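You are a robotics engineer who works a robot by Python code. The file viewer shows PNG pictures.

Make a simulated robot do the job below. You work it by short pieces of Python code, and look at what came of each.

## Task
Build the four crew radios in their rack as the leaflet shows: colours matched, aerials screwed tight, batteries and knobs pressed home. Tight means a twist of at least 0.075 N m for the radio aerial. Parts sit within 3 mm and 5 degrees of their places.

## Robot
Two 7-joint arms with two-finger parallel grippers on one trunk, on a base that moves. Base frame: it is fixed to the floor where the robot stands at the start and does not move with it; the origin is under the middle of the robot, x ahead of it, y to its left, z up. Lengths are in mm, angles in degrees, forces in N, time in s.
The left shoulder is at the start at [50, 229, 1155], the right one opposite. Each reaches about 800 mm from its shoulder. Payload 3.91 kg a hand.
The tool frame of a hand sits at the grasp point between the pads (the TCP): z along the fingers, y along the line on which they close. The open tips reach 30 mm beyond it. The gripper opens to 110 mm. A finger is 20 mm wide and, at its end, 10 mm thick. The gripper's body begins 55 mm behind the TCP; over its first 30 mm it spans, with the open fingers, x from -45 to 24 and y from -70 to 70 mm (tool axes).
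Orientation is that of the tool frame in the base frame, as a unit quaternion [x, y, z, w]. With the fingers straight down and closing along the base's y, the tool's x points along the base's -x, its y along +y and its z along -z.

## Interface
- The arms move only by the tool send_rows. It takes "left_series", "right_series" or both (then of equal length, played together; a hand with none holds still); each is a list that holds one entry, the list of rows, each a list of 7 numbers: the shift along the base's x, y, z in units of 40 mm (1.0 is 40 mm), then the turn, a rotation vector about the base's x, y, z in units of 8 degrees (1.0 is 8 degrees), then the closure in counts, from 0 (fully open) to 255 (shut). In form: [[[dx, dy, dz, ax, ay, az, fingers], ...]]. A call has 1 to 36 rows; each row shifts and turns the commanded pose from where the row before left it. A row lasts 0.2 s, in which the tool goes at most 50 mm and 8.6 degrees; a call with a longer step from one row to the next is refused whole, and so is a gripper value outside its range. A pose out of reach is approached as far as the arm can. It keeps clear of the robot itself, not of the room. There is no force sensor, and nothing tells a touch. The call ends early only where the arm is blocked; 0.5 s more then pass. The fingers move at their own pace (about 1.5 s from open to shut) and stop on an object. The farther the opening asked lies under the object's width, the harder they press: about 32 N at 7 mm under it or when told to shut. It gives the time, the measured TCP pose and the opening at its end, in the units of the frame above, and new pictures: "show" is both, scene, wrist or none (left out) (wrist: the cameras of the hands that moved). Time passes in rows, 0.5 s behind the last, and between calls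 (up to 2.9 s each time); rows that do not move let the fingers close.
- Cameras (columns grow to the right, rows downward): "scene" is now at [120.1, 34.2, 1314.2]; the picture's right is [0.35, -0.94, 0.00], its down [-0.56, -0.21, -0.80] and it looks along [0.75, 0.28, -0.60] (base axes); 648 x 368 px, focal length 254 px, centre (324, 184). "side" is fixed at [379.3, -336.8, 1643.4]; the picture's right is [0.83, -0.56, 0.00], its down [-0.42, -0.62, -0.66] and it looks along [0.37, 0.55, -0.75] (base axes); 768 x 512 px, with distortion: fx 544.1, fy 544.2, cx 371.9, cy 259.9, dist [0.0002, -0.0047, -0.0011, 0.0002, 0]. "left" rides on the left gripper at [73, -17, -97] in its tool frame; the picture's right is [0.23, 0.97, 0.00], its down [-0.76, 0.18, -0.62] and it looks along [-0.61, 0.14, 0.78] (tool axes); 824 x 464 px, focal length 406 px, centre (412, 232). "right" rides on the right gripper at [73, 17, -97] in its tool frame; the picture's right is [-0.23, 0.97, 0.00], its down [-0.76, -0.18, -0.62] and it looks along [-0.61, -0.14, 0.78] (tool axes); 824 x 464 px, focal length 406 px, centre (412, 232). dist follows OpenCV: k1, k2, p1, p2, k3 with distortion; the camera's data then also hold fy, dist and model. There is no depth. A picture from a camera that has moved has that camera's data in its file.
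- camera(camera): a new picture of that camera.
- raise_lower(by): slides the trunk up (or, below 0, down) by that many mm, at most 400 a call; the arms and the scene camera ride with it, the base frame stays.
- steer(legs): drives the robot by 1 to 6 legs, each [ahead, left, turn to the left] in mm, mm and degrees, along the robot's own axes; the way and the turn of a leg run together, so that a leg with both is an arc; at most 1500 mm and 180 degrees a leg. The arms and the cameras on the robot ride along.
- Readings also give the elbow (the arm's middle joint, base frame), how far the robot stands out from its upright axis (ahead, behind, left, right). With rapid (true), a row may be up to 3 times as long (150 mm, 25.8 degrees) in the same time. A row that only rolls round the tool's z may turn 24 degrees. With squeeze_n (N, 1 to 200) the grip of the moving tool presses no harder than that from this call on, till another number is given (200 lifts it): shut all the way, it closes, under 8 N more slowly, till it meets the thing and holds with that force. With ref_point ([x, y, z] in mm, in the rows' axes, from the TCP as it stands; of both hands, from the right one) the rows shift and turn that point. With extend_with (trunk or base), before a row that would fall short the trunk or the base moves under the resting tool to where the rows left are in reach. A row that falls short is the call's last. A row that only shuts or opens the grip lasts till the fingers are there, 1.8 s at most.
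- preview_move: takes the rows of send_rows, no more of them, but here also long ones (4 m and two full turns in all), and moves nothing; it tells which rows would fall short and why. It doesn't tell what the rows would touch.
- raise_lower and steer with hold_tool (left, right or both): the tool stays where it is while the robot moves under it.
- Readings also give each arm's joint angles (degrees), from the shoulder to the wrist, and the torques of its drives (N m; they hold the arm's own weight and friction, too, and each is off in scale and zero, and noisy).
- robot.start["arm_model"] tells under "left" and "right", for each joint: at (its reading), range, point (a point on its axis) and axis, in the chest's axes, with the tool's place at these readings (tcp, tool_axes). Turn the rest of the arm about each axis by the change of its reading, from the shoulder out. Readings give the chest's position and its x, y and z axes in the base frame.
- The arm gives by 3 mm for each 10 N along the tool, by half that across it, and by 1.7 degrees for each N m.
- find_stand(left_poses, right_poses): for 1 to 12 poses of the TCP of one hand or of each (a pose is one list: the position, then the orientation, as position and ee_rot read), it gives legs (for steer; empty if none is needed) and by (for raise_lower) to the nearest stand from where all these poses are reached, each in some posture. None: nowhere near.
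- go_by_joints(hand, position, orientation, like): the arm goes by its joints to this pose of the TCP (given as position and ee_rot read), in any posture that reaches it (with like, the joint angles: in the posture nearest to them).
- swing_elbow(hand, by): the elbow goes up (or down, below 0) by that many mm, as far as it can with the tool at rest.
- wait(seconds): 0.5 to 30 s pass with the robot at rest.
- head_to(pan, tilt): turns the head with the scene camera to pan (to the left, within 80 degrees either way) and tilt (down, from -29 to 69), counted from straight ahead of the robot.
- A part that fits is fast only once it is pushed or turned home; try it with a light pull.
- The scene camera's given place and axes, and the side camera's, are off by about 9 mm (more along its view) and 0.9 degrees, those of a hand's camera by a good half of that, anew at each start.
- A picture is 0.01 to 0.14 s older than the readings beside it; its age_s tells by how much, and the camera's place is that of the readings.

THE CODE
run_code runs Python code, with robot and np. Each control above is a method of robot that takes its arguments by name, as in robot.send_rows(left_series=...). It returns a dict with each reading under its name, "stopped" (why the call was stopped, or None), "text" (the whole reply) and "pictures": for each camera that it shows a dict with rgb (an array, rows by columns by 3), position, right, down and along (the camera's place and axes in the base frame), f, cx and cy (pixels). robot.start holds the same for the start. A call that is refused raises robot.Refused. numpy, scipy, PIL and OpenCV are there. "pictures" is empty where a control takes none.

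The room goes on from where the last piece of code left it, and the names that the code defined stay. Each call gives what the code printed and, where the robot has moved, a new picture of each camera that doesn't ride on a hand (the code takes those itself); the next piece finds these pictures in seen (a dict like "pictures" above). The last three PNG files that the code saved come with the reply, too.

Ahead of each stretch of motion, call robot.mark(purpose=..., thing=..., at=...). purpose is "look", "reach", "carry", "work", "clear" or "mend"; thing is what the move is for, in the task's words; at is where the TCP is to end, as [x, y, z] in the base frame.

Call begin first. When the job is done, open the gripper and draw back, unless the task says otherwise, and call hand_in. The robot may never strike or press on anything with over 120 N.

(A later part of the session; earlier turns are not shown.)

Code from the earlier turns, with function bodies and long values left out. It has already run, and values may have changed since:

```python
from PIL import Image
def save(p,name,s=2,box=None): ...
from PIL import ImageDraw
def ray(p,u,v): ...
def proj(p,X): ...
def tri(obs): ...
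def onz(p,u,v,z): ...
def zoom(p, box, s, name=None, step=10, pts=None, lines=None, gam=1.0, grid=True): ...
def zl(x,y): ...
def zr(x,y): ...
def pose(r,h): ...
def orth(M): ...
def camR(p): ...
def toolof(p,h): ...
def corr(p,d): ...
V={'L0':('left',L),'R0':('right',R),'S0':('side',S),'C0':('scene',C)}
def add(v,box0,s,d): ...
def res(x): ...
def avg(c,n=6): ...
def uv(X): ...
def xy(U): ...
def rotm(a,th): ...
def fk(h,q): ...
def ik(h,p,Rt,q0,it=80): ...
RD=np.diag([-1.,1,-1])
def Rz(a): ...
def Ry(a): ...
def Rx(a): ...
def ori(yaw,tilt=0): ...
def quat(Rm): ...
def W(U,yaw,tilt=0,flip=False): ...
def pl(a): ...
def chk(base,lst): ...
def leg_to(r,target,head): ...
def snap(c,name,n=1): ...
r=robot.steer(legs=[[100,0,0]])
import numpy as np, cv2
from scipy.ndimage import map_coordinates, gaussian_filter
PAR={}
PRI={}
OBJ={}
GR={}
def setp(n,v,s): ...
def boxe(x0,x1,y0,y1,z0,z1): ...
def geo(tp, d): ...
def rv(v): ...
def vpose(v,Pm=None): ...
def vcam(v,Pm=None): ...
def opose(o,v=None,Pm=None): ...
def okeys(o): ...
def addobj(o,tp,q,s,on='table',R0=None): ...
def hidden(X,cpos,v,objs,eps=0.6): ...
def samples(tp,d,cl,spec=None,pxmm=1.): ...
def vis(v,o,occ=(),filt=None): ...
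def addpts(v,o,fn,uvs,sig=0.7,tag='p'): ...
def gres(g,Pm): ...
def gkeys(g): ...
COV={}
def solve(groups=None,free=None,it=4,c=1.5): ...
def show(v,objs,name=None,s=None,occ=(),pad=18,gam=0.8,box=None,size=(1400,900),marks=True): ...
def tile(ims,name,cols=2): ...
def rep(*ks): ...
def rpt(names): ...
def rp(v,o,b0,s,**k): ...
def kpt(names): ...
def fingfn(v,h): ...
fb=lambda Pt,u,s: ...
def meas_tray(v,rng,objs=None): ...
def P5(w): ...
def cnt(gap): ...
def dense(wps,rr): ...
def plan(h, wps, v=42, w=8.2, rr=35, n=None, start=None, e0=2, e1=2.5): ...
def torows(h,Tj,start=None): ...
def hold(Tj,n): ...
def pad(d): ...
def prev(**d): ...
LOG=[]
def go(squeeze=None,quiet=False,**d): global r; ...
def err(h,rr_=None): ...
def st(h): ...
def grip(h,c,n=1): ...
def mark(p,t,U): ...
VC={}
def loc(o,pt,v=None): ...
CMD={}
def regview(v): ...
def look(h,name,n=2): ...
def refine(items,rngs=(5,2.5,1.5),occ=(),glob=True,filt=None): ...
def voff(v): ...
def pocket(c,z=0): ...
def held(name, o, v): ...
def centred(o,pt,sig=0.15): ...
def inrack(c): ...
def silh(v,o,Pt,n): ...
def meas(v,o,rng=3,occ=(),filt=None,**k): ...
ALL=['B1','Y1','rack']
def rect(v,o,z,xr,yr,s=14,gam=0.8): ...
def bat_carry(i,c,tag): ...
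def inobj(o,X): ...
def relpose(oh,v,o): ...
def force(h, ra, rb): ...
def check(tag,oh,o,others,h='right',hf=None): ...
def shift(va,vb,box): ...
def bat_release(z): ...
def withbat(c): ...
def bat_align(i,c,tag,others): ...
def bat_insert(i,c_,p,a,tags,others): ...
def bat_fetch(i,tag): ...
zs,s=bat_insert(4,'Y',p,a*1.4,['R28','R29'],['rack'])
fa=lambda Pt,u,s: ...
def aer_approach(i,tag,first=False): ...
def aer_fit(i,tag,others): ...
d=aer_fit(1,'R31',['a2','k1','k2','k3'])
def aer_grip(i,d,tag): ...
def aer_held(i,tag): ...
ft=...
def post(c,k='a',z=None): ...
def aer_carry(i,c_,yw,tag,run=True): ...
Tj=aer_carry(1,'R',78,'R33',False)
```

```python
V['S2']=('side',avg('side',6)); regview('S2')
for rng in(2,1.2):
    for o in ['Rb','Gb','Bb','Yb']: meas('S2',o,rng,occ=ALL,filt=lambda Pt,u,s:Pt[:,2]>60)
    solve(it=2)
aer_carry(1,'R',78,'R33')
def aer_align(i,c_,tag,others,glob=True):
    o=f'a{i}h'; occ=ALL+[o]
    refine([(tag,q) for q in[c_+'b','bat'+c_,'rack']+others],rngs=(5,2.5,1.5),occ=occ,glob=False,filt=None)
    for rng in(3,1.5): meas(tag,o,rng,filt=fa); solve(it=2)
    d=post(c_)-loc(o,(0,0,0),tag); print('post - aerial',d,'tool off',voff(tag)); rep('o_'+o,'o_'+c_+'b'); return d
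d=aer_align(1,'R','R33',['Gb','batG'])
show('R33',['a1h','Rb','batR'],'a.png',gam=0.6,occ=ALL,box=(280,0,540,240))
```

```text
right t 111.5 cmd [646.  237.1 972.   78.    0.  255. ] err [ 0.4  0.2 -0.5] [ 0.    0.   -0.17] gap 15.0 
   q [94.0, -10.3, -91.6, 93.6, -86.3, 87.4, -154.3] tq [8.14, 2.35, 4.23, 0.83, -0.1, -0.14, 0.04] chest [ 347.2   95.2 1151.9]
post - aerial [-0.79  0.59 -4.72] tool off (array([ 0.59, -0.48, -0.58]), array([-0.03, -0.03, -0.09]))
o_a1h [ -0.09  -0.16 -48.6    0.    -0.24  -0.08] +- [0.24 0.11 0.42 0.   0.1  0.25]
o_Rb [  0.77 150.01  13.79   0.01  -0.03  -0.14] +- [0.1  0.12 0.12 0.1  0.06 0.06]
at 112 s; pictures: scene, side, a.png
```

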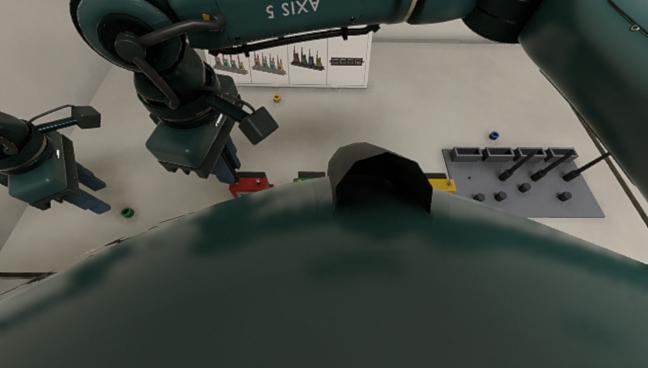

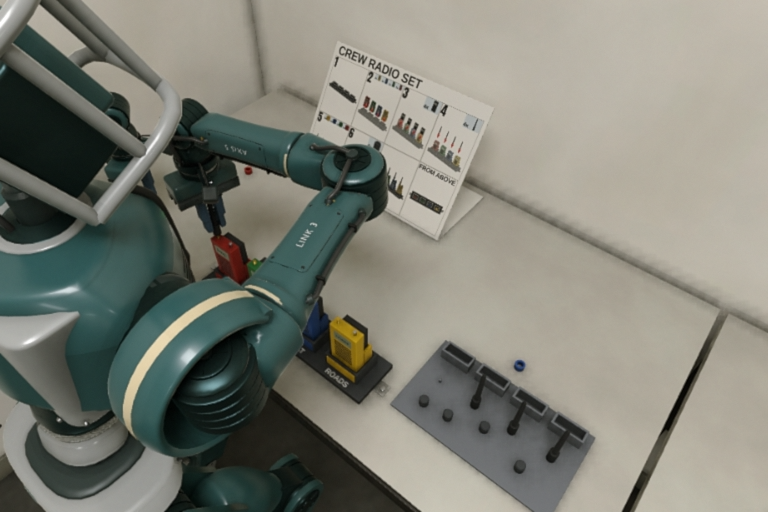

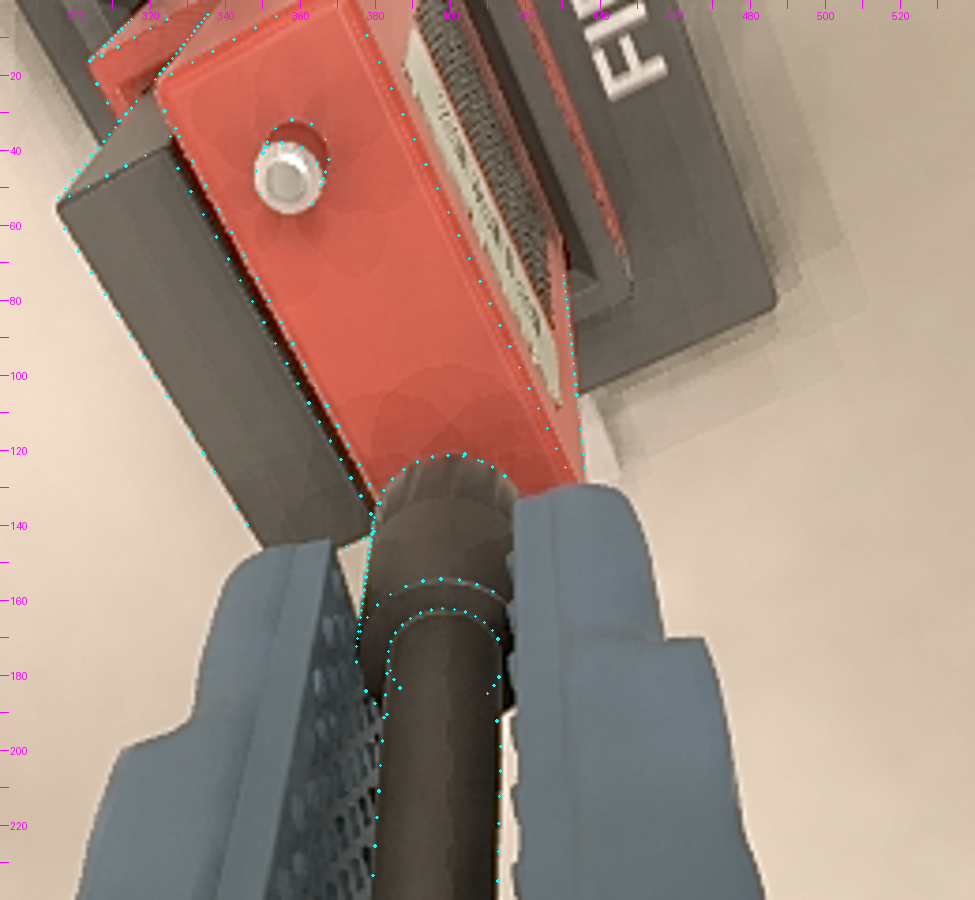

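```python
def aer_state(i,c_,tag,others=()):
    o=f'a{i}h'; occ=ALL+[o]; look('right',tag); its=[(tag,q) for q in[c_+'b','bat'+c_,'rack']+list(others)]
    # radio alone tells the relative place
    refine(its,rngs=(5,2.5,1.5),occ=occ,glob=False); off=voff(tag)[0]
    ob=c_+'b'; old=PAR['o_'+ob].copy(); oldp=PRI['o_'+ob]; PRI['o_'+ob]=(old.copy(),np.array([1.5,1.5,.3,2,.7,.7]))
    for rng in(3,1.5):
        for v,q in its: meas(v,q,rng,occ=occ)
        solve(its,free={'dv_'+tag,'o_'+ob},it=3)
    oa=PAR['o_'+o].copy(); pa=PRI['o_'+o]; PRI['o_'+o]=(oa.copy(),np.array([.5,.3,1.5,1e-3,1,1]))
    for rng in(3,1.5): meas(tag,o,rng,filt=fa); solve([(tag,o)],free={'o_'+o},it=3)
    p,a=relpose(o,tag,ob); d=PAR['d_radio']; p=p-[d[5],d[6],d[3]]
    print(tag,'aerial rel post/top',p.round(2),'tilt',np.degrees((opose(ob)[1].T@opose(o,tag)[1])[:2,2]).round(2),'radio moved',(PAR['o_'+ob]-old).round(2),'in hand',(PAR['o_'+o]-oa).round(2),'tool off',voff(tag)[0].round(2))
    im=show(tag,[o,ob],gam=0.6,occ=ALL,box=(290,20,520,240),size=(700,700))
    PAR['o_'+ob][:]=old; PRI['o_'+ob]=oldp; PAR['o_'+o][:]=oa; PRI['o_'+o]=pa
    for k in its+[(tag,o)]: GR.pop(k,None)
    return p,im
c=CMD['right'].copy(); r0=r; t=(c[0]+d[0],c[1]+d[1]); ztop=c[2]+d[2]; print('command height at post top',ztop,'seat',ztop-7.64)
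mark('work','aerial: set on its post',(*t,ztop-4))
go(right=plan('right',[(*t,c[2]-2,86,0),(*t,ztop-4.5,86,0)],v=3,w=4,rr=1))
p,im=aer_state(1,'R','R34',['Gb','batG']); im.save('a.png'); print(force('right',r0,r))
```

```text
command height at post top 967.2319530208978 seat 959.5919530208978
right t 113.9 cmd [645.2 237.6 962.7  86.    0.  255. ] err [ 0.2 -0.  -1.6] [ 0.    0.   -0.12] gap 15.0 
   q [93.1, -10.5, -92.4, 93.5, -87.1, 86.9, -162.4] tq [8.33, 1.18, 4.0, 0.66, -0.02, -0.12, -0.06] chest [ 347.2   95.2 1151.9]
R34 aerial rel post/top [-0.02 -0.06  4.15] tilt [-0.27 -0.15] radio moved [-0.48  0.59  0.03 -0.02  0.19  0.16] in hand [-0.17  0.08  0.65  0.    0.04 -0.27] tool off [ 0.52 -0.21 -0.1 ]
[ 0.59 -1.72  0.76]
at 114 s; pictures: scene, side, a.png
```

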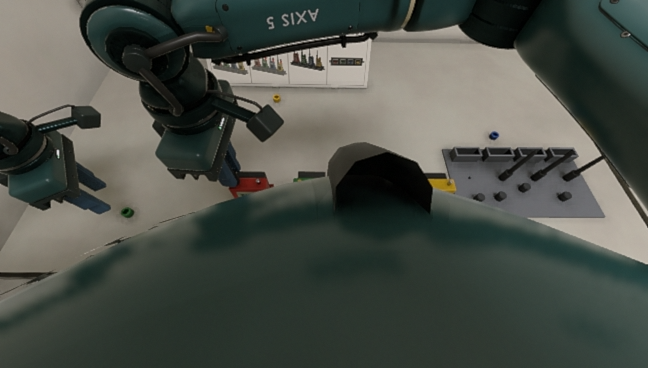

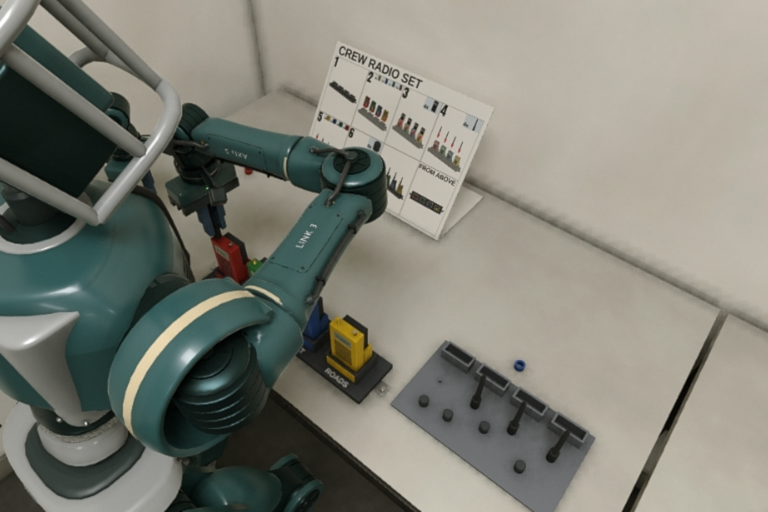

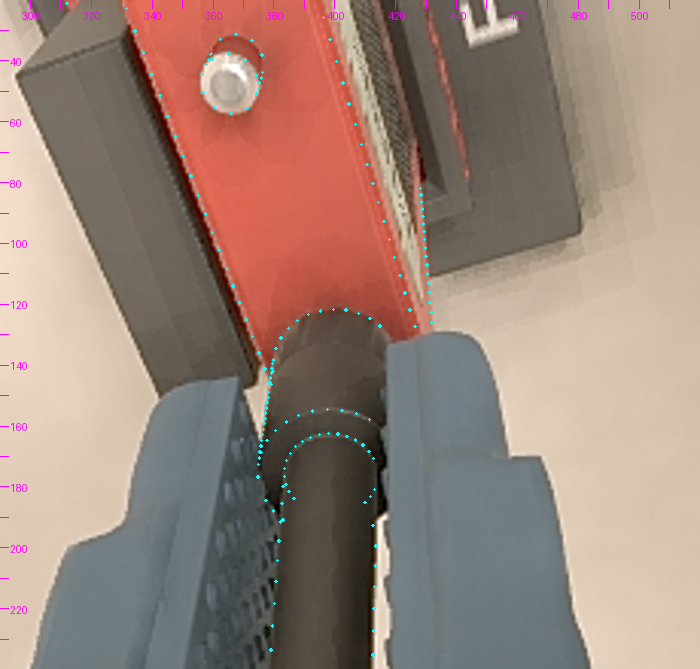

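```python
def roll(yw,w=20,e0=1.5,e1=1.5): c=CMD['right']; return plan('right',[(*c[:3],yw,0)],w=w,e0=e0,e1=e1)
c=CMD['right'].copy(); mark('work','aerial: screw in',(c[0],c[1],960.3))
go(right=plan('right',[(c[0],c[1],960.3,c[3],0)],v=3),quiet=True); st('right'); print(force('right',r0,r))
p,im1=aer_state(1,'R','R35',['Gb','batG'])
go(right=roll(-94,15)); print(force('right',r0,r))
p,im2=aer_state(1,'R','R36',['Gb','batG']); tile([im1,im2],'a.png')
```

```text
right t 114.8 cmd [645.2 237.6 960.3  86.    0.  255. ] err [0.3 0.1 0.8] [0.   0.   0.04] gap 15.0 
   q [93.1, -10.5, -92.4, 93.4, -87.1, 86.9, -162.5] tq [7.05, 1.85, 3.09, 0.3, -0.36, -0.14, -0.11] chest [ 346.9   95.1 1152. ]
[-0.84 -2.17  4.88]
R35 aerial rel post/top [0.04 0.01 3.75] tilt [-0.25 -0.01] radio moved [-0.49  0.88 -0.07 -0.    0.3   0.16] in hand [-0.17  0.08  0.6   0.    0.05 -0.22] tool off [ 0.56 -0.08  1.91]
right t 118.0 cmd [645.2 237.6 960.3 -94.    0.  255. ] err [0.1 0.4 0.3] [-0.09 -0.07  0.2 ] gap 15.0 
   q [98.5, -11.1, -96.1, 93.2, -82.1, 82.1, 16.8] tq [7.57, 1.98, 2.7, 0.46, -0.11, -0.4, 0.02] chest [ 347.7   96.8 1150. ]
[-1.09 -1.34  4.62]
R36 aerial rel post/top [-0.34  0.2   2.83] tilt [0.04 0.77] radio moved [-0.15  1.22  0.16 -0.28  0.29  0.28] in hand [-0.14  0.11  0.51  0.    0.01 -0.32] tool off [0.92 0.12 1.33]
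at 118 s; pictures: scene, side, a.png
```

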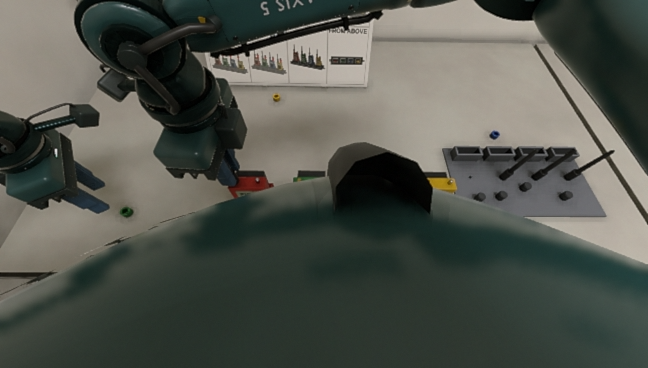

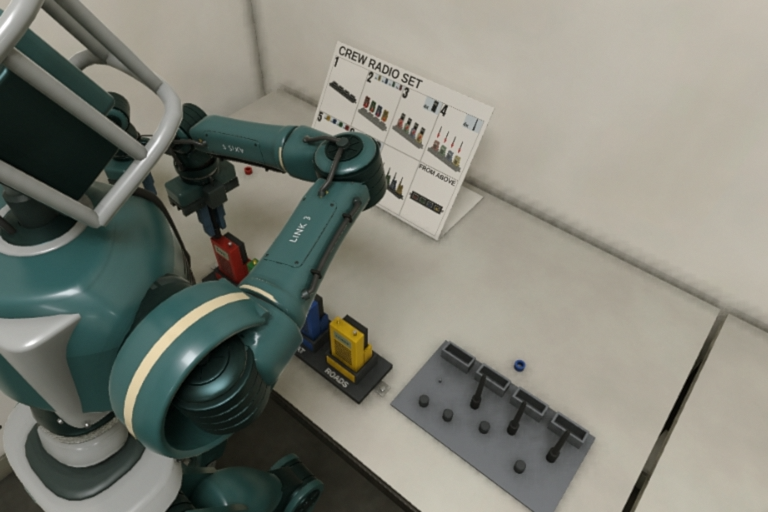

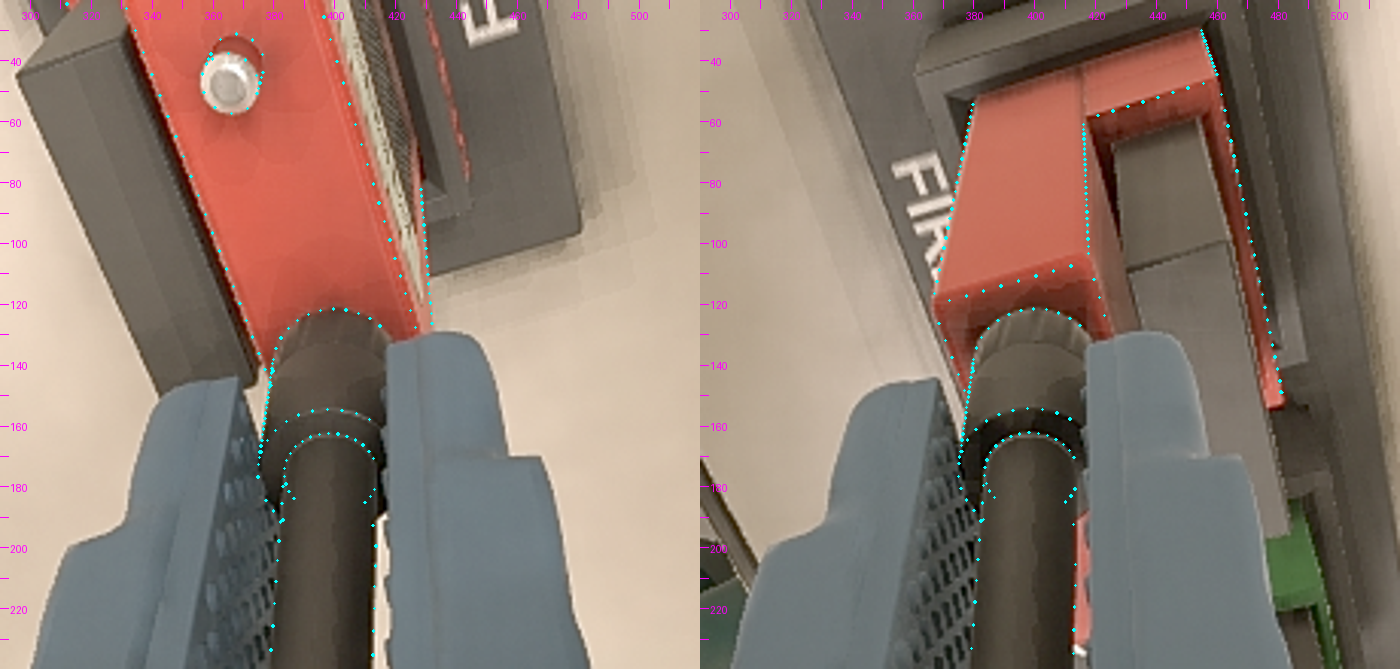

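```python
c=CMD['right'].copy()
go(right=np.r_[plan('right',[(c[0],c[1]-.3,959.3,c[3],0)],v=3)[-1:],plan('right',[(c[0],c[1]-.3,959.3,-242,0)],w=18,start=np.r_[c[0],c[1]-.3,959.3,c[3:]],e0=1.5,e1=1.5)]); print(force('right',r0,r))
p,im2=aer_state(1,'R','R37',['Gb','batG']); im2.save('a.png')
```

```text
right t 120.5 cmd [ 645.2  237.3  959.3 -242.     0.   255. ] err [-0.   0.7  2.7] [-0.06 -0.25  0.42] gap 15.0 
   q [106.4, -12.3, -102.3, 93.4, -74.5, 73.9, 163.1] tq [6.96, 2.51, 2.07, -0.21, -0.14, -0.34, 0.02] chest [ 347.6   96.8 1150. ]
[-3.35 -1.78  7.  ]
R37 aerial rel post/top [0.01 0.1  3.17] tilt [ 0.04 -0.57] radio moved [-0.18 -0.12  0.06 -0.6  -0.1   0.03] in hand [-0.16  0.09  0.74  0.    0.17 -0.39] tool off [0.48 0.16 2.16]
at 120 s; pictures: scene, side, a.png
```

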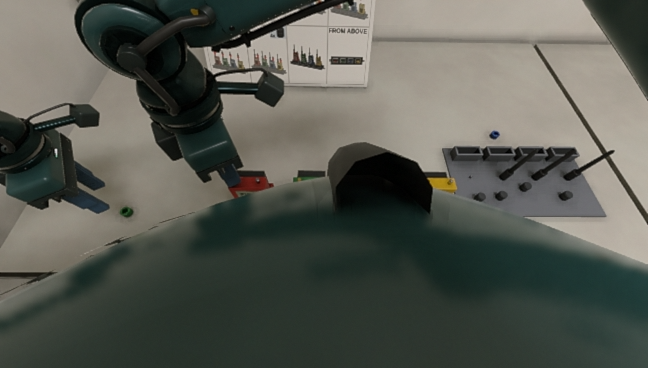

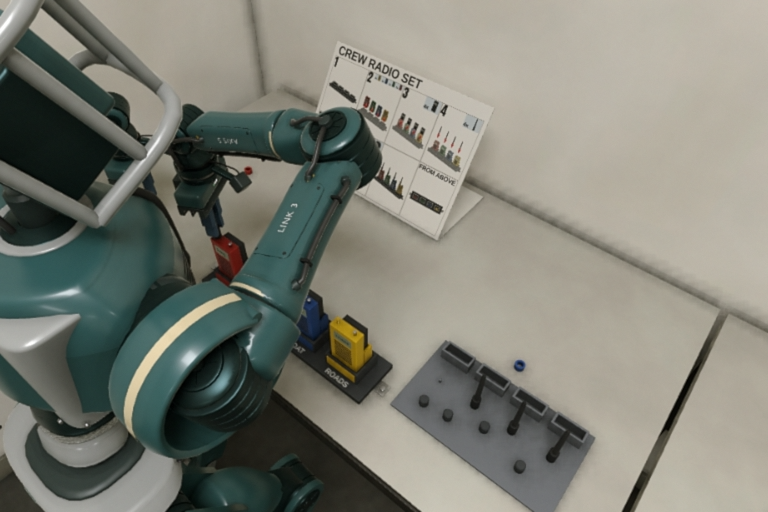

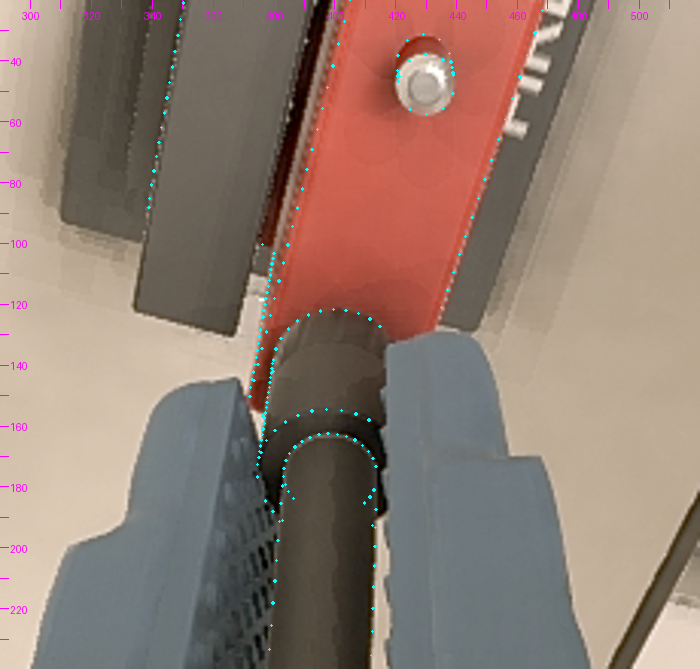

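```python
def rewind(z,yw=86,gap=25):
    c=CMD['right'].copy(); c[2]=z; a=c.copy(); a[5]=cnt(gap)
    Tj=plan('right',[(*c[:3],yw,0)],w=23.5,start=a,e0=1.3,e1=1.5); e=Tj[-1].copy(); e[5]=255
    go(right=np.r_[[c],[a],Tj,[e]],quiet=True); st('right')
mark('work','aerial: screw in',CMD['right'])
rewind(961.3)
p,im1=aer_state(1,'R','R38',['Gb','batG'])
c=CMD['right'].copy(); c[2]=959.8
go(right=np.r_[[c],plan('right',[(*c[:3],-94,0)],w=15,start=c,e0=1.5,e1=1.5)])
p,im2=aer_state(1,'R','R39',['Gb','batG']); tile([im1,im2],'a.png')
print(shift('R35','R38',(348,25,385,65)),shift('R36','R39',(365,95,420,120)))
```

```text
right t 125.9 cmd [645.2 237.3 961.3  86.    0.  255. ] err [0.3 0.3 0.8] [0.12 0.23 0.29] gap 15.2 
   q [93.2, -10.4, -92.1, 93.5, -86.9, 87.0, -162.9] tq [8.1, 1.46, 3.91, 0.79, -0.11, -0.15, 0.01] chest [ 348.   97. 1150.]
R38 aerial rel post/top [-0.07 -0.02  3.03] tilt [-0.25  0.02] radio moved [-0.64  0.65  0.02 -0.48  0.27  0.2 ] in hand [ 0.07  0.05  0.6   0.   -0.02 -0.09] tool off [ 0.58 -0.19  0.27]
right t 129.3 cmd [645.2 237.3 959.8 -94.    0.  255. ] err [0.1 0.5 1.8] [ 0.07 -0.09 -0.05] gap 15.1 
   q [97.1, -10.8, -95.2, 93.5, -83.5, 83.2, 17.4] tq [7.88, 2.08, 3.04, 0.64, -0.09, -0.18, 0.02] chest [ 347.9   97.  1149.9]
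R39 aerial rel post/top [-0.38  0.36  2.3 ] tilt [0.02 0.64] radio moved [-0.21  1.3   0.25 -0.41  0.51  0.3 ] in hand [-0.1   0.09  0.81  0.   -0.05 -0.09] tool off [0.88 0.18 1.16]
(1.0, 1.25, 0.98) (0.0, 1.0, 0.99)
at 129 s; pictures: scene, side, a.png
```

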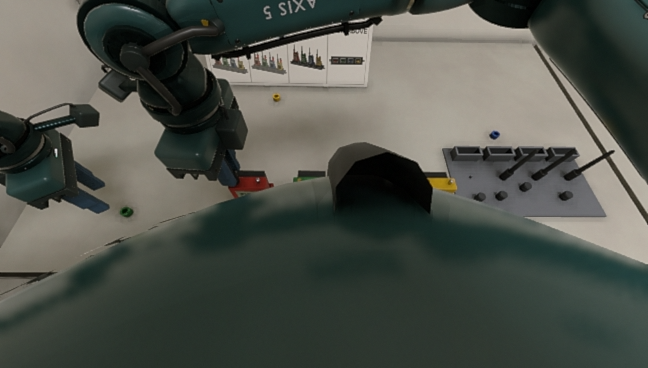

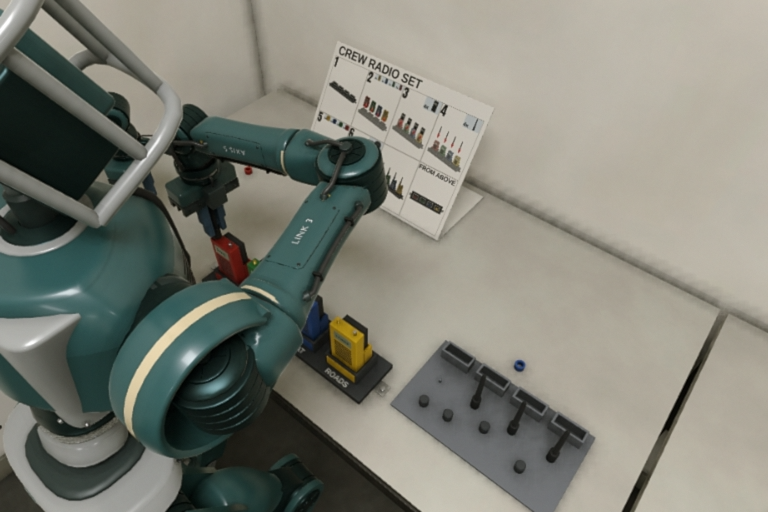

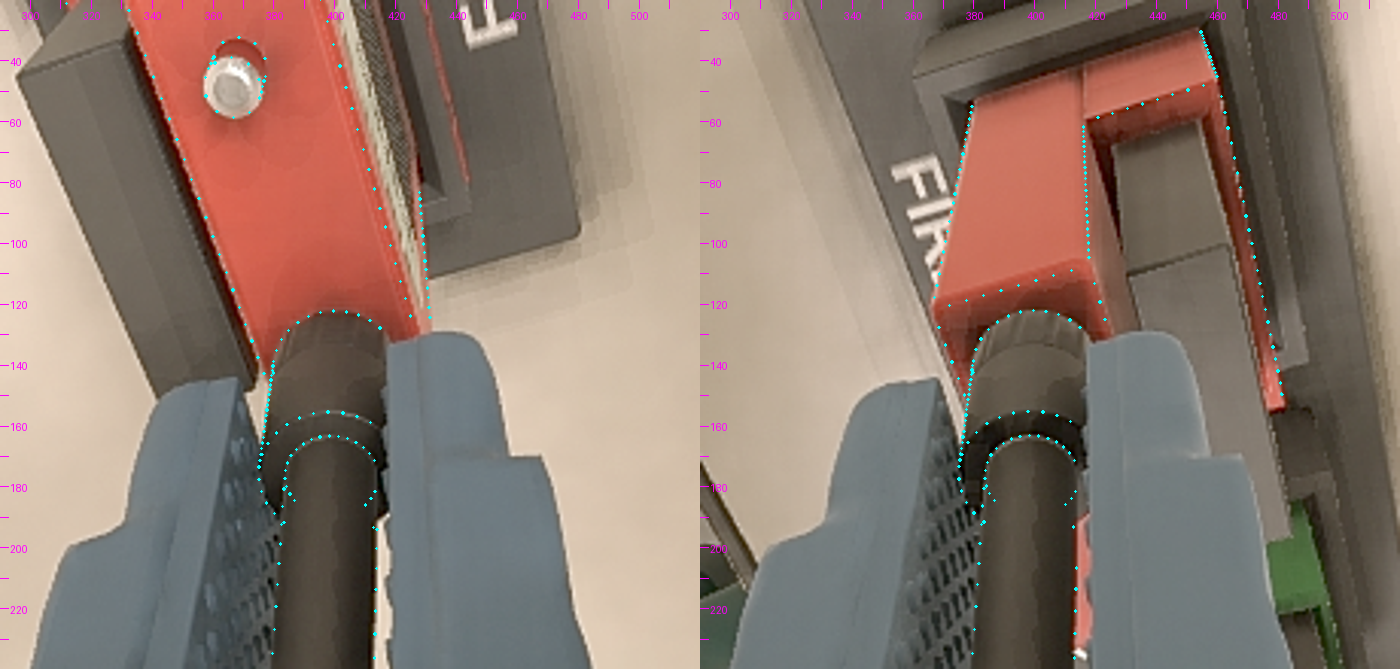

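```python
def ecc(va,vb,box,mode=cv2.MOTION_TRANSLATION):
    a=cv2.cvtColor(V[va][1]['rgb'],cv2.COLOR_RGB2GRAY).astype(np.float32); b=cv2.cvtColor(V[vb][1]['rgb'],cv2.COLOR_RGB2GRAY).astype(np.float32)
    x0,y0,x1,y1=box; s=shift(va,vb,box); M=np.float32([[1,0,x0+s[0]],[0,1,y0+s[1]]])
    q,M=cv2.findTransformECC(a[y0:y1,x0:x1],b,M,mode,(3,100,1e-6),None,3); return (M[:,2]-[x0,y0]).round(2),round(q,3)
for va,vb in(('R36','R39'),):
    for n,b in[('top edge',(362,98,425,117)),('aer bottom',(378,118,416,130)),('shoulder',(372,148,416,180)),('rack',(356,25,380,60)),('bat',(425,95,470,115))]: print(n,ecc(va,vb,b))
for va,vb in(('R35','R38'),):
    for n,b in[('post',(348,25,385,65)),('aer bottom',(378,116,416,130)),('shoulder',(372,148,416,180)),('rack',(455,70,490,110))]: print(n,ecc(va,vb,b))
tile([zoom(V[v][1],(360,95,440,195),8,gam=0.5) for v in('R36','R39')],'a.png')
print([(l[0]['right_joint torques'][6],l[1]['right'][3].round()) for l in LOG[-12:]])
```

```text
top edge (array([-0.07,  0.98]), 0.996)
aer bottom (array([0.09, 0.63]), 0.904)
shoulder (array([0.21, 0.74]), 0.993)
rack (array([-0.52,  0.69]), 0.991)
bat (array([0.26, 1.13]), 0.961)
post (array([1.09, 1.26]), 0.995)
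aer bottom (array([0.52, 0.67]), 0.97)
shoulder (array([0.18, 0.74]), 0.995)
rack (array([-0.58,  0.72]), 0.997)
[(-0.08, np.float64(-179.0)), (-0.06, np.float64(-179.0)), (-0.04, np.float64(-179.0)), (0.01, np.float64(-90.0)), (-0.04, np.float64(-90.0)), (0.04, np.float64(78.0)), (-0.06, np.float64(86.0)), (-0.11, np.float64(86.0)), (0.02, np.float64(-94.0)), (0.02, np.float64(-242.0)), (0.01, np.float64(86.0)), (0.02, np.float64(-94.0))]
at 129 s; pictures: a.png
```

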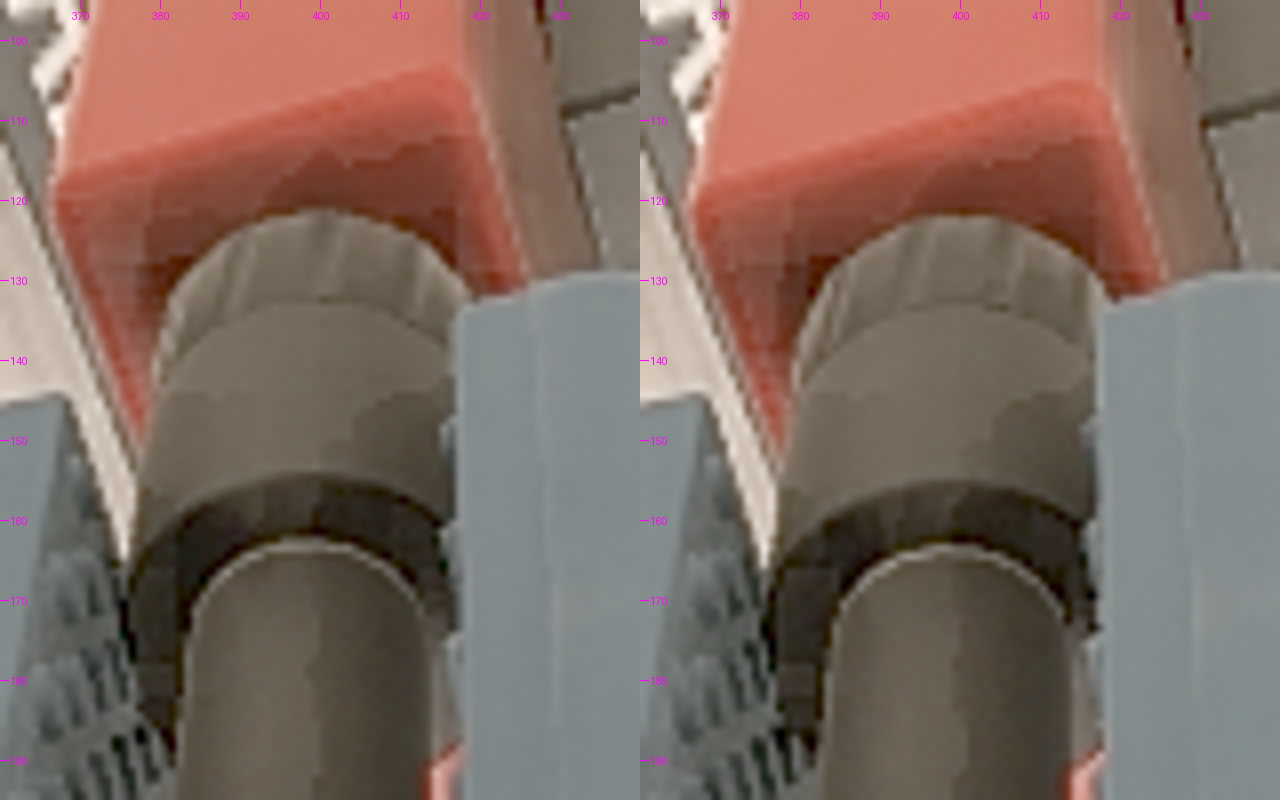

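```python
go(right=roll(-242,15))
p,im2=aer_state(1,'R','R40',['Gb','batG'])
for n,b in[('post',(415,28,445,62)),('aer bottom',(378,116,416,130)),('shoulder',(372,148,416,180)),('rack',(452,20,480,70))]: print(n,ecc('R37','R40',b))
tile([zoom(V[v][1],(360,105,440,165),5.5,gam=0.5) for v in('R35','R36','R37','R38','R39','R40')],'a.png',3)
```

```text
right t 131.8 cmd [ 645.2  237.3  959.8 -242.     0.   255. ] err [1.1 0.8 0.3] [ 0.   0.  -0.1] gap 15.1 
   q [104.5, -12.0, -101.5, 93.4, -76.1, 75.1, 164.0] tq [7.78, 2.84, 2.82, -0.09, 0.01, -0.25, -0.02] chest [ 345.5   95.4 1152.6]
R40 aerial rel post/top [ 0.08 -0.44  3.27] tilt [ 0.22 -0.49] radio moved [ 0.1   0.22 -0.18 -0.7  -0.02 -0.18] in hand [-0.03  0.05  0.91  0.   -0.06 -0.29] tool off [ 0.62 -0.29  1.35]
post (array([-0.8 ,  1.24]), 0.992)
aer bottom (array([-0.17,  0.74]), 0.963)
shoulder (array([0.14, 1.44]), 0.974)
rack (array([-0.85,  0.02]), 0.986)
at 132 s; pictures: scene, side, a.png
```

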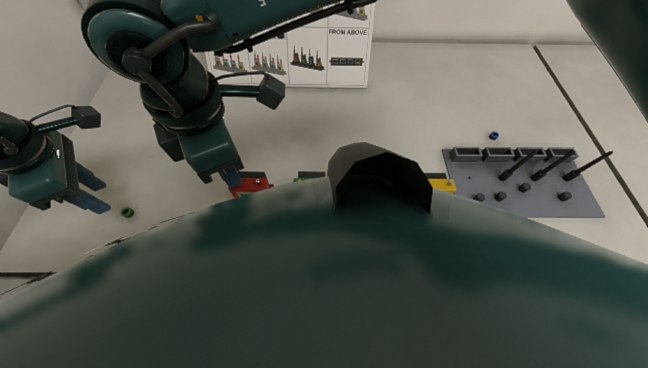

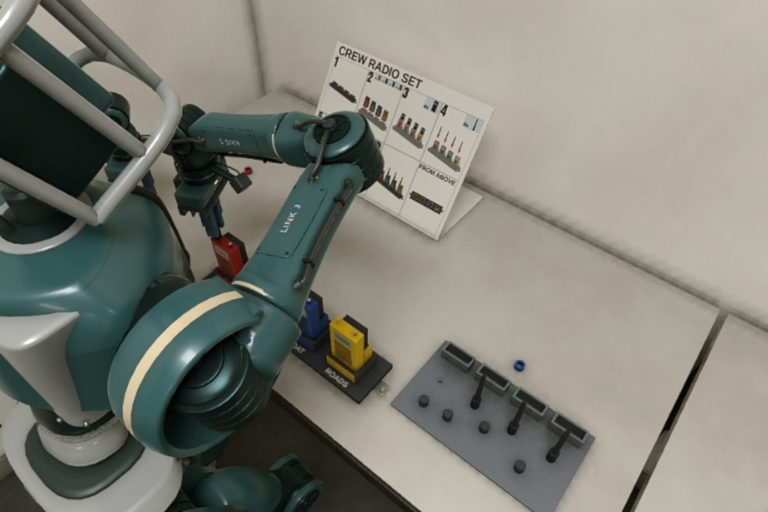

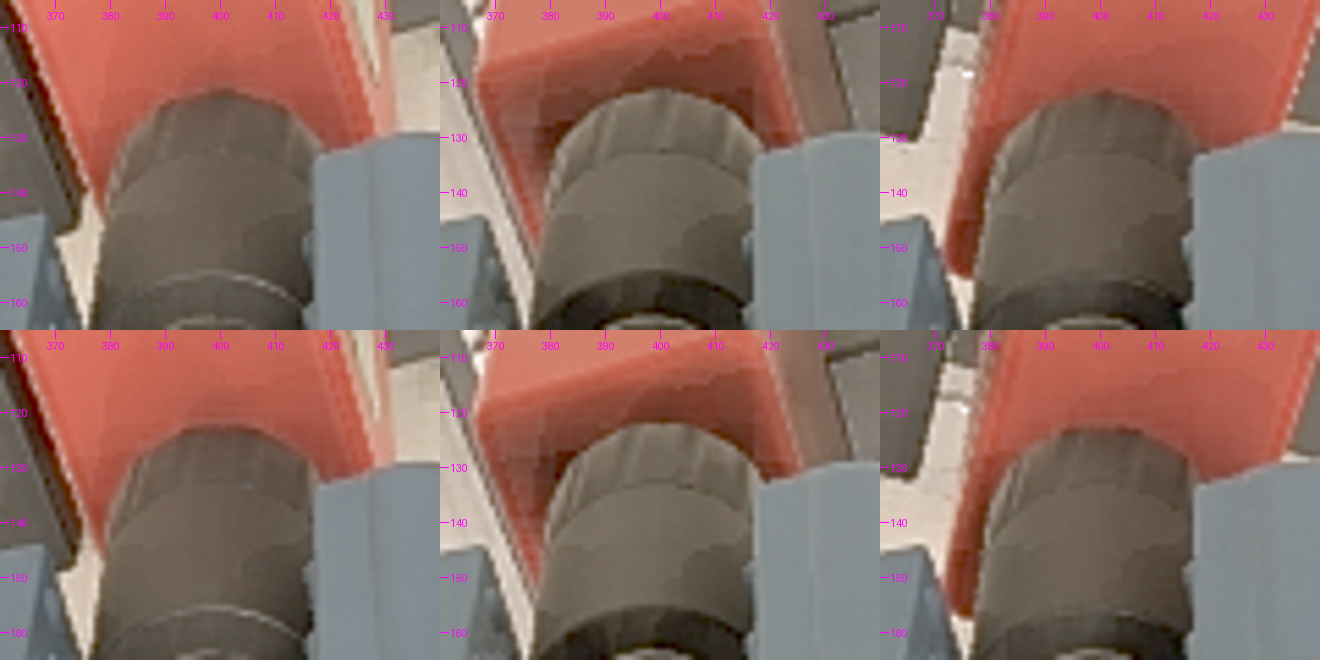

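```python
def los(p,yw): return p[2]+1.98*(p[0]*np.cos(np.radians(yw))+p[1]*np.sin(np.radians(yw)))
def stroke(z,yw,w=20):
    c=CMD['right'].copy(); c[2]=z; go(right=np.r_[[c],plan('right',[(*c[:3],yw,0)],w=w,start=c,e0=1.5,e1=1.5)])
rewind(960.6); p,im1=aer_state(1,'R','R41',['Gb','batG']); print(los(p,86))
stroke(959.3,-242,18); p,im2=aer_state(1,'R','R42',['Gb','batG']); print(los(p,-242))
tile([zoom(V[v][1],(360,105,440,165),7,gam=0.5) for v in('R41','R42')],'a.png',2)
```

```text
right t 137.2 cmd [645.2 237.3 960.6  86.    0.  255. ] err [ 1.1  0.5 -0.3] [0.25 0.04 0.2 ] gap 15.2 
   q [92.9, -10.3, -92.5, 93.7, -87.3, 86.5, -162.7] tq [8.16, 1.47, 4.08, 0.62, -0.03, -0.18, -0.02] chest [ 345.6   95.5 1152.6]
R41 aerial rel post/top [-0.08 -0.09  2.25] tilt [-0.35  0.04] radio moved [-0.58  0.83  0.07 -0.61  0.22  0.15] in hand [ 0.04  0.    0.67  0.   -0.13  0.07] tool off [0.48 0.   0.16]
2.071198995772908
right t 142.2 cmd [ 645.2  237.3  959.3 -242.     0.   255. ] err [-0.7 -0.2  1.2] [ 0.02 -0.16  0.05] gap 15.2 
   q [104.0, -11.8, -101.0, 93.6, -76.9, 75.5, 164.2] tq [7.35, 2.77, 3.03, 0.06, 0.0, -0.22, 0.02] chest [ 346.9   96.6 1152.1]
R42 aerial rel post/top [ 0.02 -0.48  2.39] tilt [-0.06 -0.42] radio moved [-0.21  0.1  -0.16 -0.69 -0.12 -0.1 ] in hand [ 0.06  0.02  0.65  0.   -0.   -0.06] tool off [ 0.32 -0.42  1.23]
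1.534181084797968
at 142 s; pictures: scene, side, a.png
```

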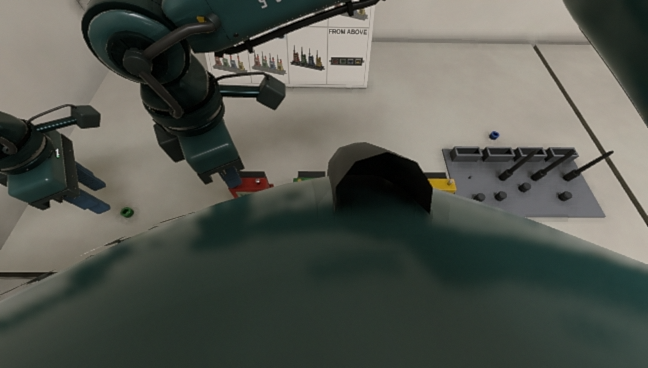

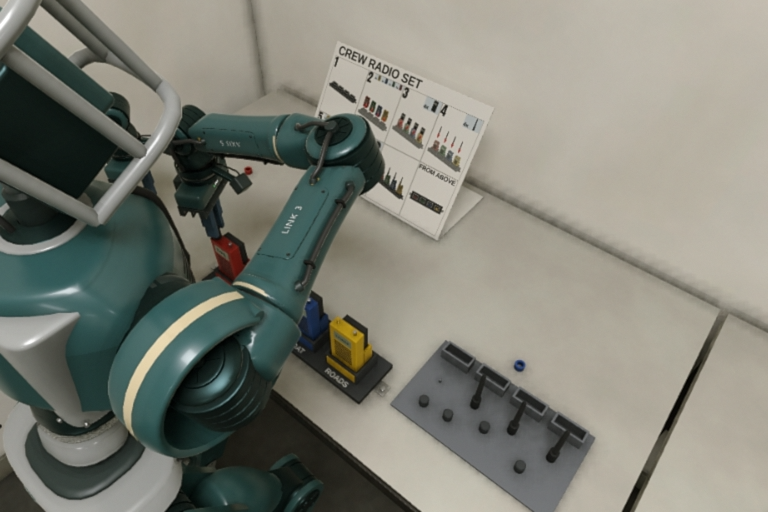

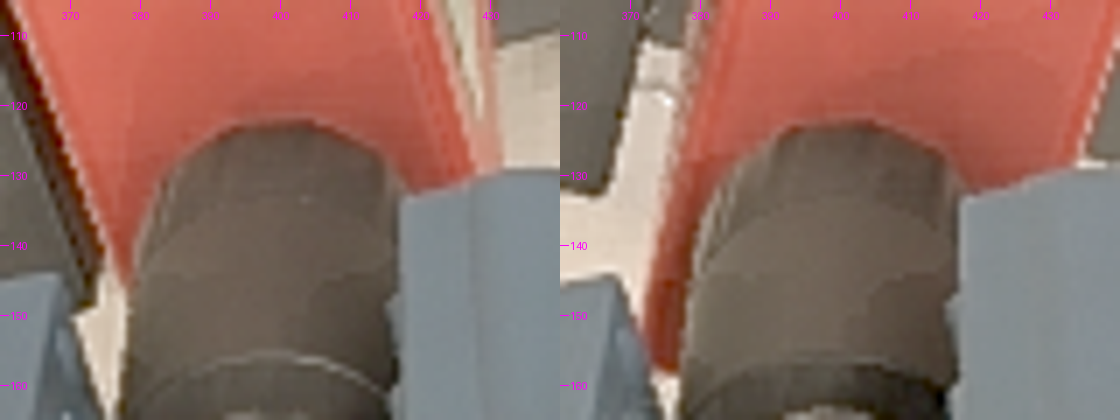

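```python
rewind(959.7); p,im1=aer_state(1,'R','R43',['Gb','batG']); print(los(p,86)); tags=['R43']
for k,yw in enumerate((-24,-134,-242)):
    stroke(958.7,yw,16); tg=f'R44_{k}'; p,im2=aer_state(1,'R',tg,['Gb','batG']); tags.append(tg); print(los(p,yw))
    if r['right_joint torques'][6]>0.08: break
tile([zoom(V[v][1],(360,105,440,165),7,gam=0.5) for v in tags],'a.png',2)
```

```text
right t 147.5 cmd [645.2 237.3 959.7  86.    0.  255. ] err [-0.5  0.2  0.6] [0.22 0.29 0.36] gap 15.2 
   q [92.7, -10.4, -92.4, 93.6, -87.4, 86.6, -162.8] tq [8.17, 1.15, 4.1, 0.39, -0.09, -0.16, 0.02] chest [ 347.    96.8 1152.1]
R43 aerial rel post/top [-0.11  0.06  1.34] tilt [-0.4  0.1] radio moved [-0.78  0.88  0.12 -0.57  0.32  0.26] in hand [-0.28 -0.04  0.6   0.   -0.13  0.09] tool off [0.48 0.26 0.32]
1.4506361552598344
right t 149.7 cmd [645.2 237.3 958.7 -24.    0.  255. ] err [-0.6 -0.2  1.3] [ 0.11 -0.04  0.25] gap 15.2 
   q [94.6, -10.6, -93.9, 93.6, -85.9, 85.0, -52.7] tq [8.03, 1.83, 3.26, 0.58, 0.07, -0.25, 0.06] chest [ 346.9   96.6 1152.1]
R44_0 aerial rel post/top [ 0.13 -0.29  1.27] tilt [-0.43  0.23] radio moved [-0.78  0.37  0.17 -0.82 -0.    0.12] in hand [-0.01  0.15  0.68  0.    0.01 -0.35] tool off [ 0.59 -0.23  1.09]
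1.7350845008361446
right t 151.8 cmd [ 645.2  237.3  958.7 -134.     0.   255. ] err [-0.5 -0.6  1.3] [ 0.14 -0.08  0.37] gap 15.2 
   q [97.4, -10.7, -96.1, 93.6, -83.2, 82.1, 57.0] tq [8.2, 1.75, 3.09, 0.49, -0.04, -0.21, 0.07] chest [ 346.8   96.8 1152.1]
R44_1 aerial rel post/top [-0.26 -0.21  1.35] tilt [ 0.08 -0.15] radio moved [-0.4  -0.26 -0.1  -1.45 -0.12  0.17] in hand [-0.1   0.07  0.34  0.    0.13 -0.18] tool off [ 0.72 -0.59  1.2 ]
2.0034342488912267
right t 154.0 cmd [ 645.2  237.3  958.7 -242.     0.   255. ] err [-0.6  0.2  1.3] [ 0.02 -0.16  0.42] gap 15.1 
   q [103.3, -11.7, -100.4, 93.5, -77.6, 76.4, 163.9] tq [7.85, 2.64, 2.81, -0.54, -0.13, -0.08, 0.08] chest [ 346.5   95.5 1150. ]
R44_2 aerial rel post/top [ 0.03 -0.01  1.71] tilt [-0.06 -0.68] radio moved [-0.49 -0.5  -0.17 -1.   -0.1   0.19] in hand [-0.55  0.05  0.66  0.    0.13 -0.4 ] tool off [0.49 0.   1.19]
1.6700085771090054
at 154 s; pictures: scene, side, a.png
```

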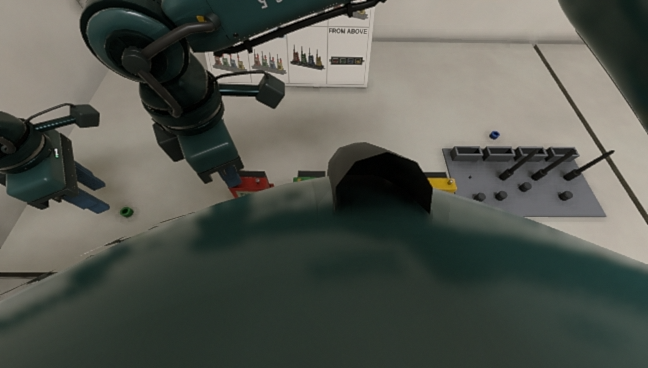

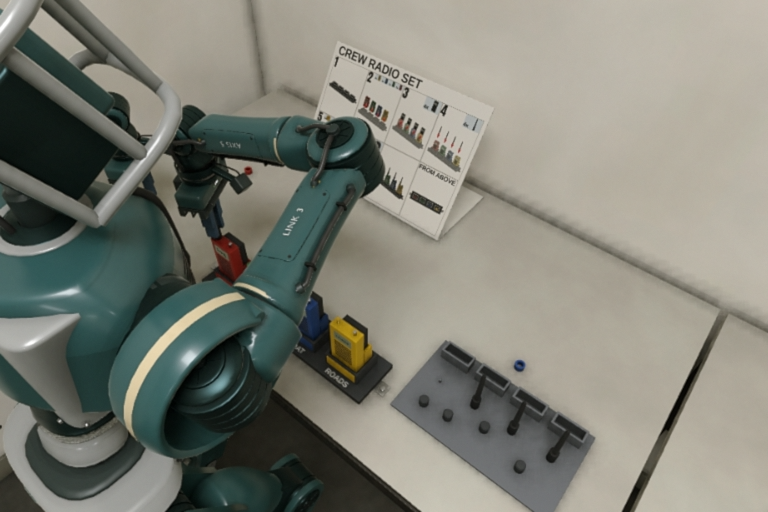

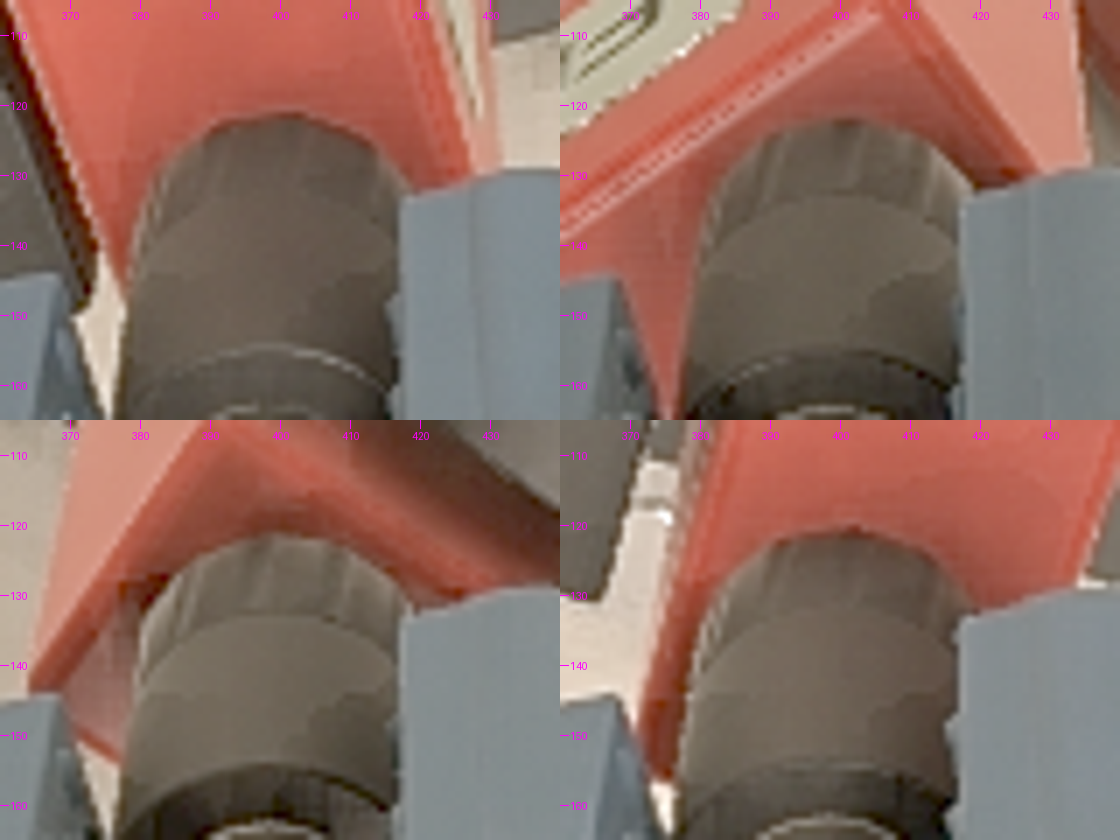

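```python
def tq(n=5):
    out=[]
    for i in range(n): o=robot.wait(seconds=0.5); out.append(o['right_joint torques'][6])
    print('j7 torque',out,np.mean(out).round(3)); return np.mean(out)
tq(6)
print([(l[0]['right_joint torques'][6],int(l[1]['right'][3])) for l in LOG])
```

```text
j7 torque [-0.01, -0.07, -0.09, -0.09, 0.0, -0.07] -0.055
[(-0.06, -176), (0.01, -176), (-0.06, -176), (-0.05, -176), (-0.07, -176), (0.03, -90), (-0.05, -90), (-0.04, -90), (-0.04, -180), (-0.02, -180), (-0.02, -180), (0.01, -180), (-0.02, -180), (0.0, -180), (-0.07, -180), (-0.01, -180), (-0.03, -179), (-0.01, -180), (-0.04, -179), (0.03, -179), (0.0, -179), (0.04, -179), (0.01, -179), (0.02, -179), (0.01, -179), (-0.05, -180), (-0.03, -180), (0.01, -180), (-0.01, -180), (0.01, -179), (0.06, -180), (0.04, -180), (-0.07, -180), (-0.04, -179), (-0.06, -180), (-0.08, -179), (-0.06, -179), (-0.04, -179), (0.01, -90), (-0.04, -90), (0.04, 78), (-0.06, 86), (-0.11, 86), (0.02, -94), (0.02, -242), (0.01, 86), (0.02, -94), (-0.02, -242), (-0.02, 86), (0.02, -242), (0.02, 86), (0.06, -24), (0.07, -134), (0.08, -242)]
at 157 s; pictures: scene, side
```

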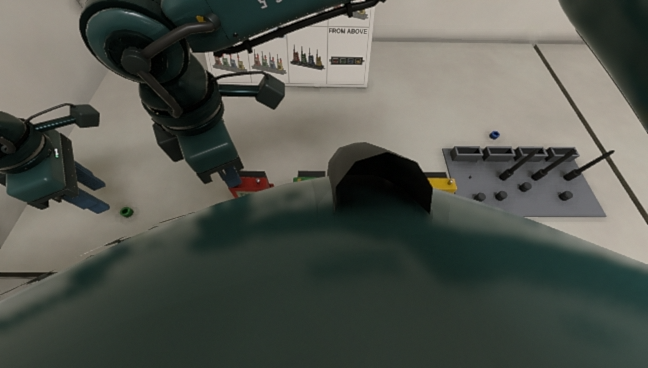

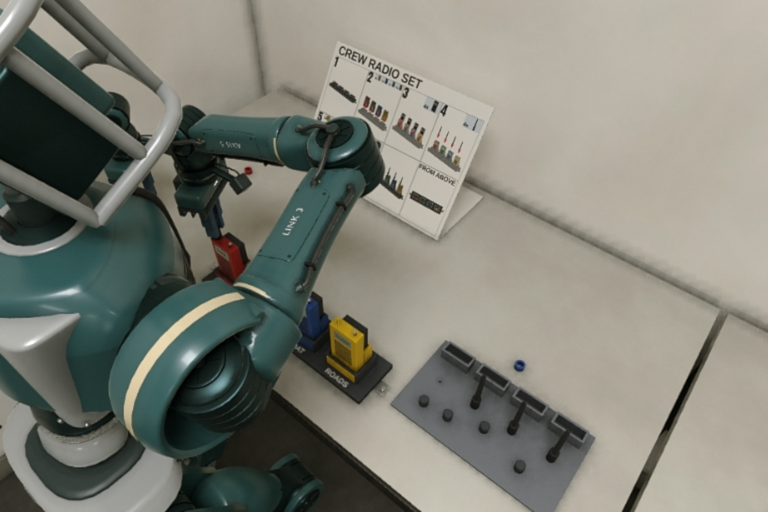

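```python
def unwrap(v,o,z0=2,z1=9,r_=7.75):
    cam=vcam(v); t,Rm=opose(o,v); a=np.radians(np.arange(-85,85.1,0.5)); cl=(cam['position']-t)@Rm; a0=np.arctan2(cl[1],cl[0]); zs=np.linspace(z0,z1,24)
    X=np.stack(np.broadcast_arrays(r_*np.cos(a+a0)[None],r_*np.sin(a+a0)[None],zs[:,None]),-1)@Rm.T+t; U=proj(cam,X)-.5
    g=cam['rgb'].astype(float).mean(2); return map_coordinates(g,[U[...,1],U[...,0]],order=3)
def strips(tags,o,name):
    rows=[]
    for v in tags:
        s=unwrap(v,o); m=s.mean(0); m=m-gaussian_filter(m,22); im=Image.fromarray(np.clip(128+np.tile(m,(12,1))*22,0,255).astype(np.uint8)).resize((341*4,44)).convert('RGB'); d=ImageDraw.Draw(im); d.text((2,2),f'{v} {VC[v][3]:.0f}',fill=(255,0,255))
        for k in range(-80,81,10): d.line([((k+85)*8,38),((k+85)*8,44)],fill=(255,255,0))
        rows.append(im)
    tile(rows,name,1)
strips(['R31'][:0]+['R32','R33','R34','R35','R36','R37','R38','R39','R40','R41','R42','R43','R44_0','R44_1','R44_2'],'a1h','a.png')
```

```text
at 157 s; pictures: a.png
```

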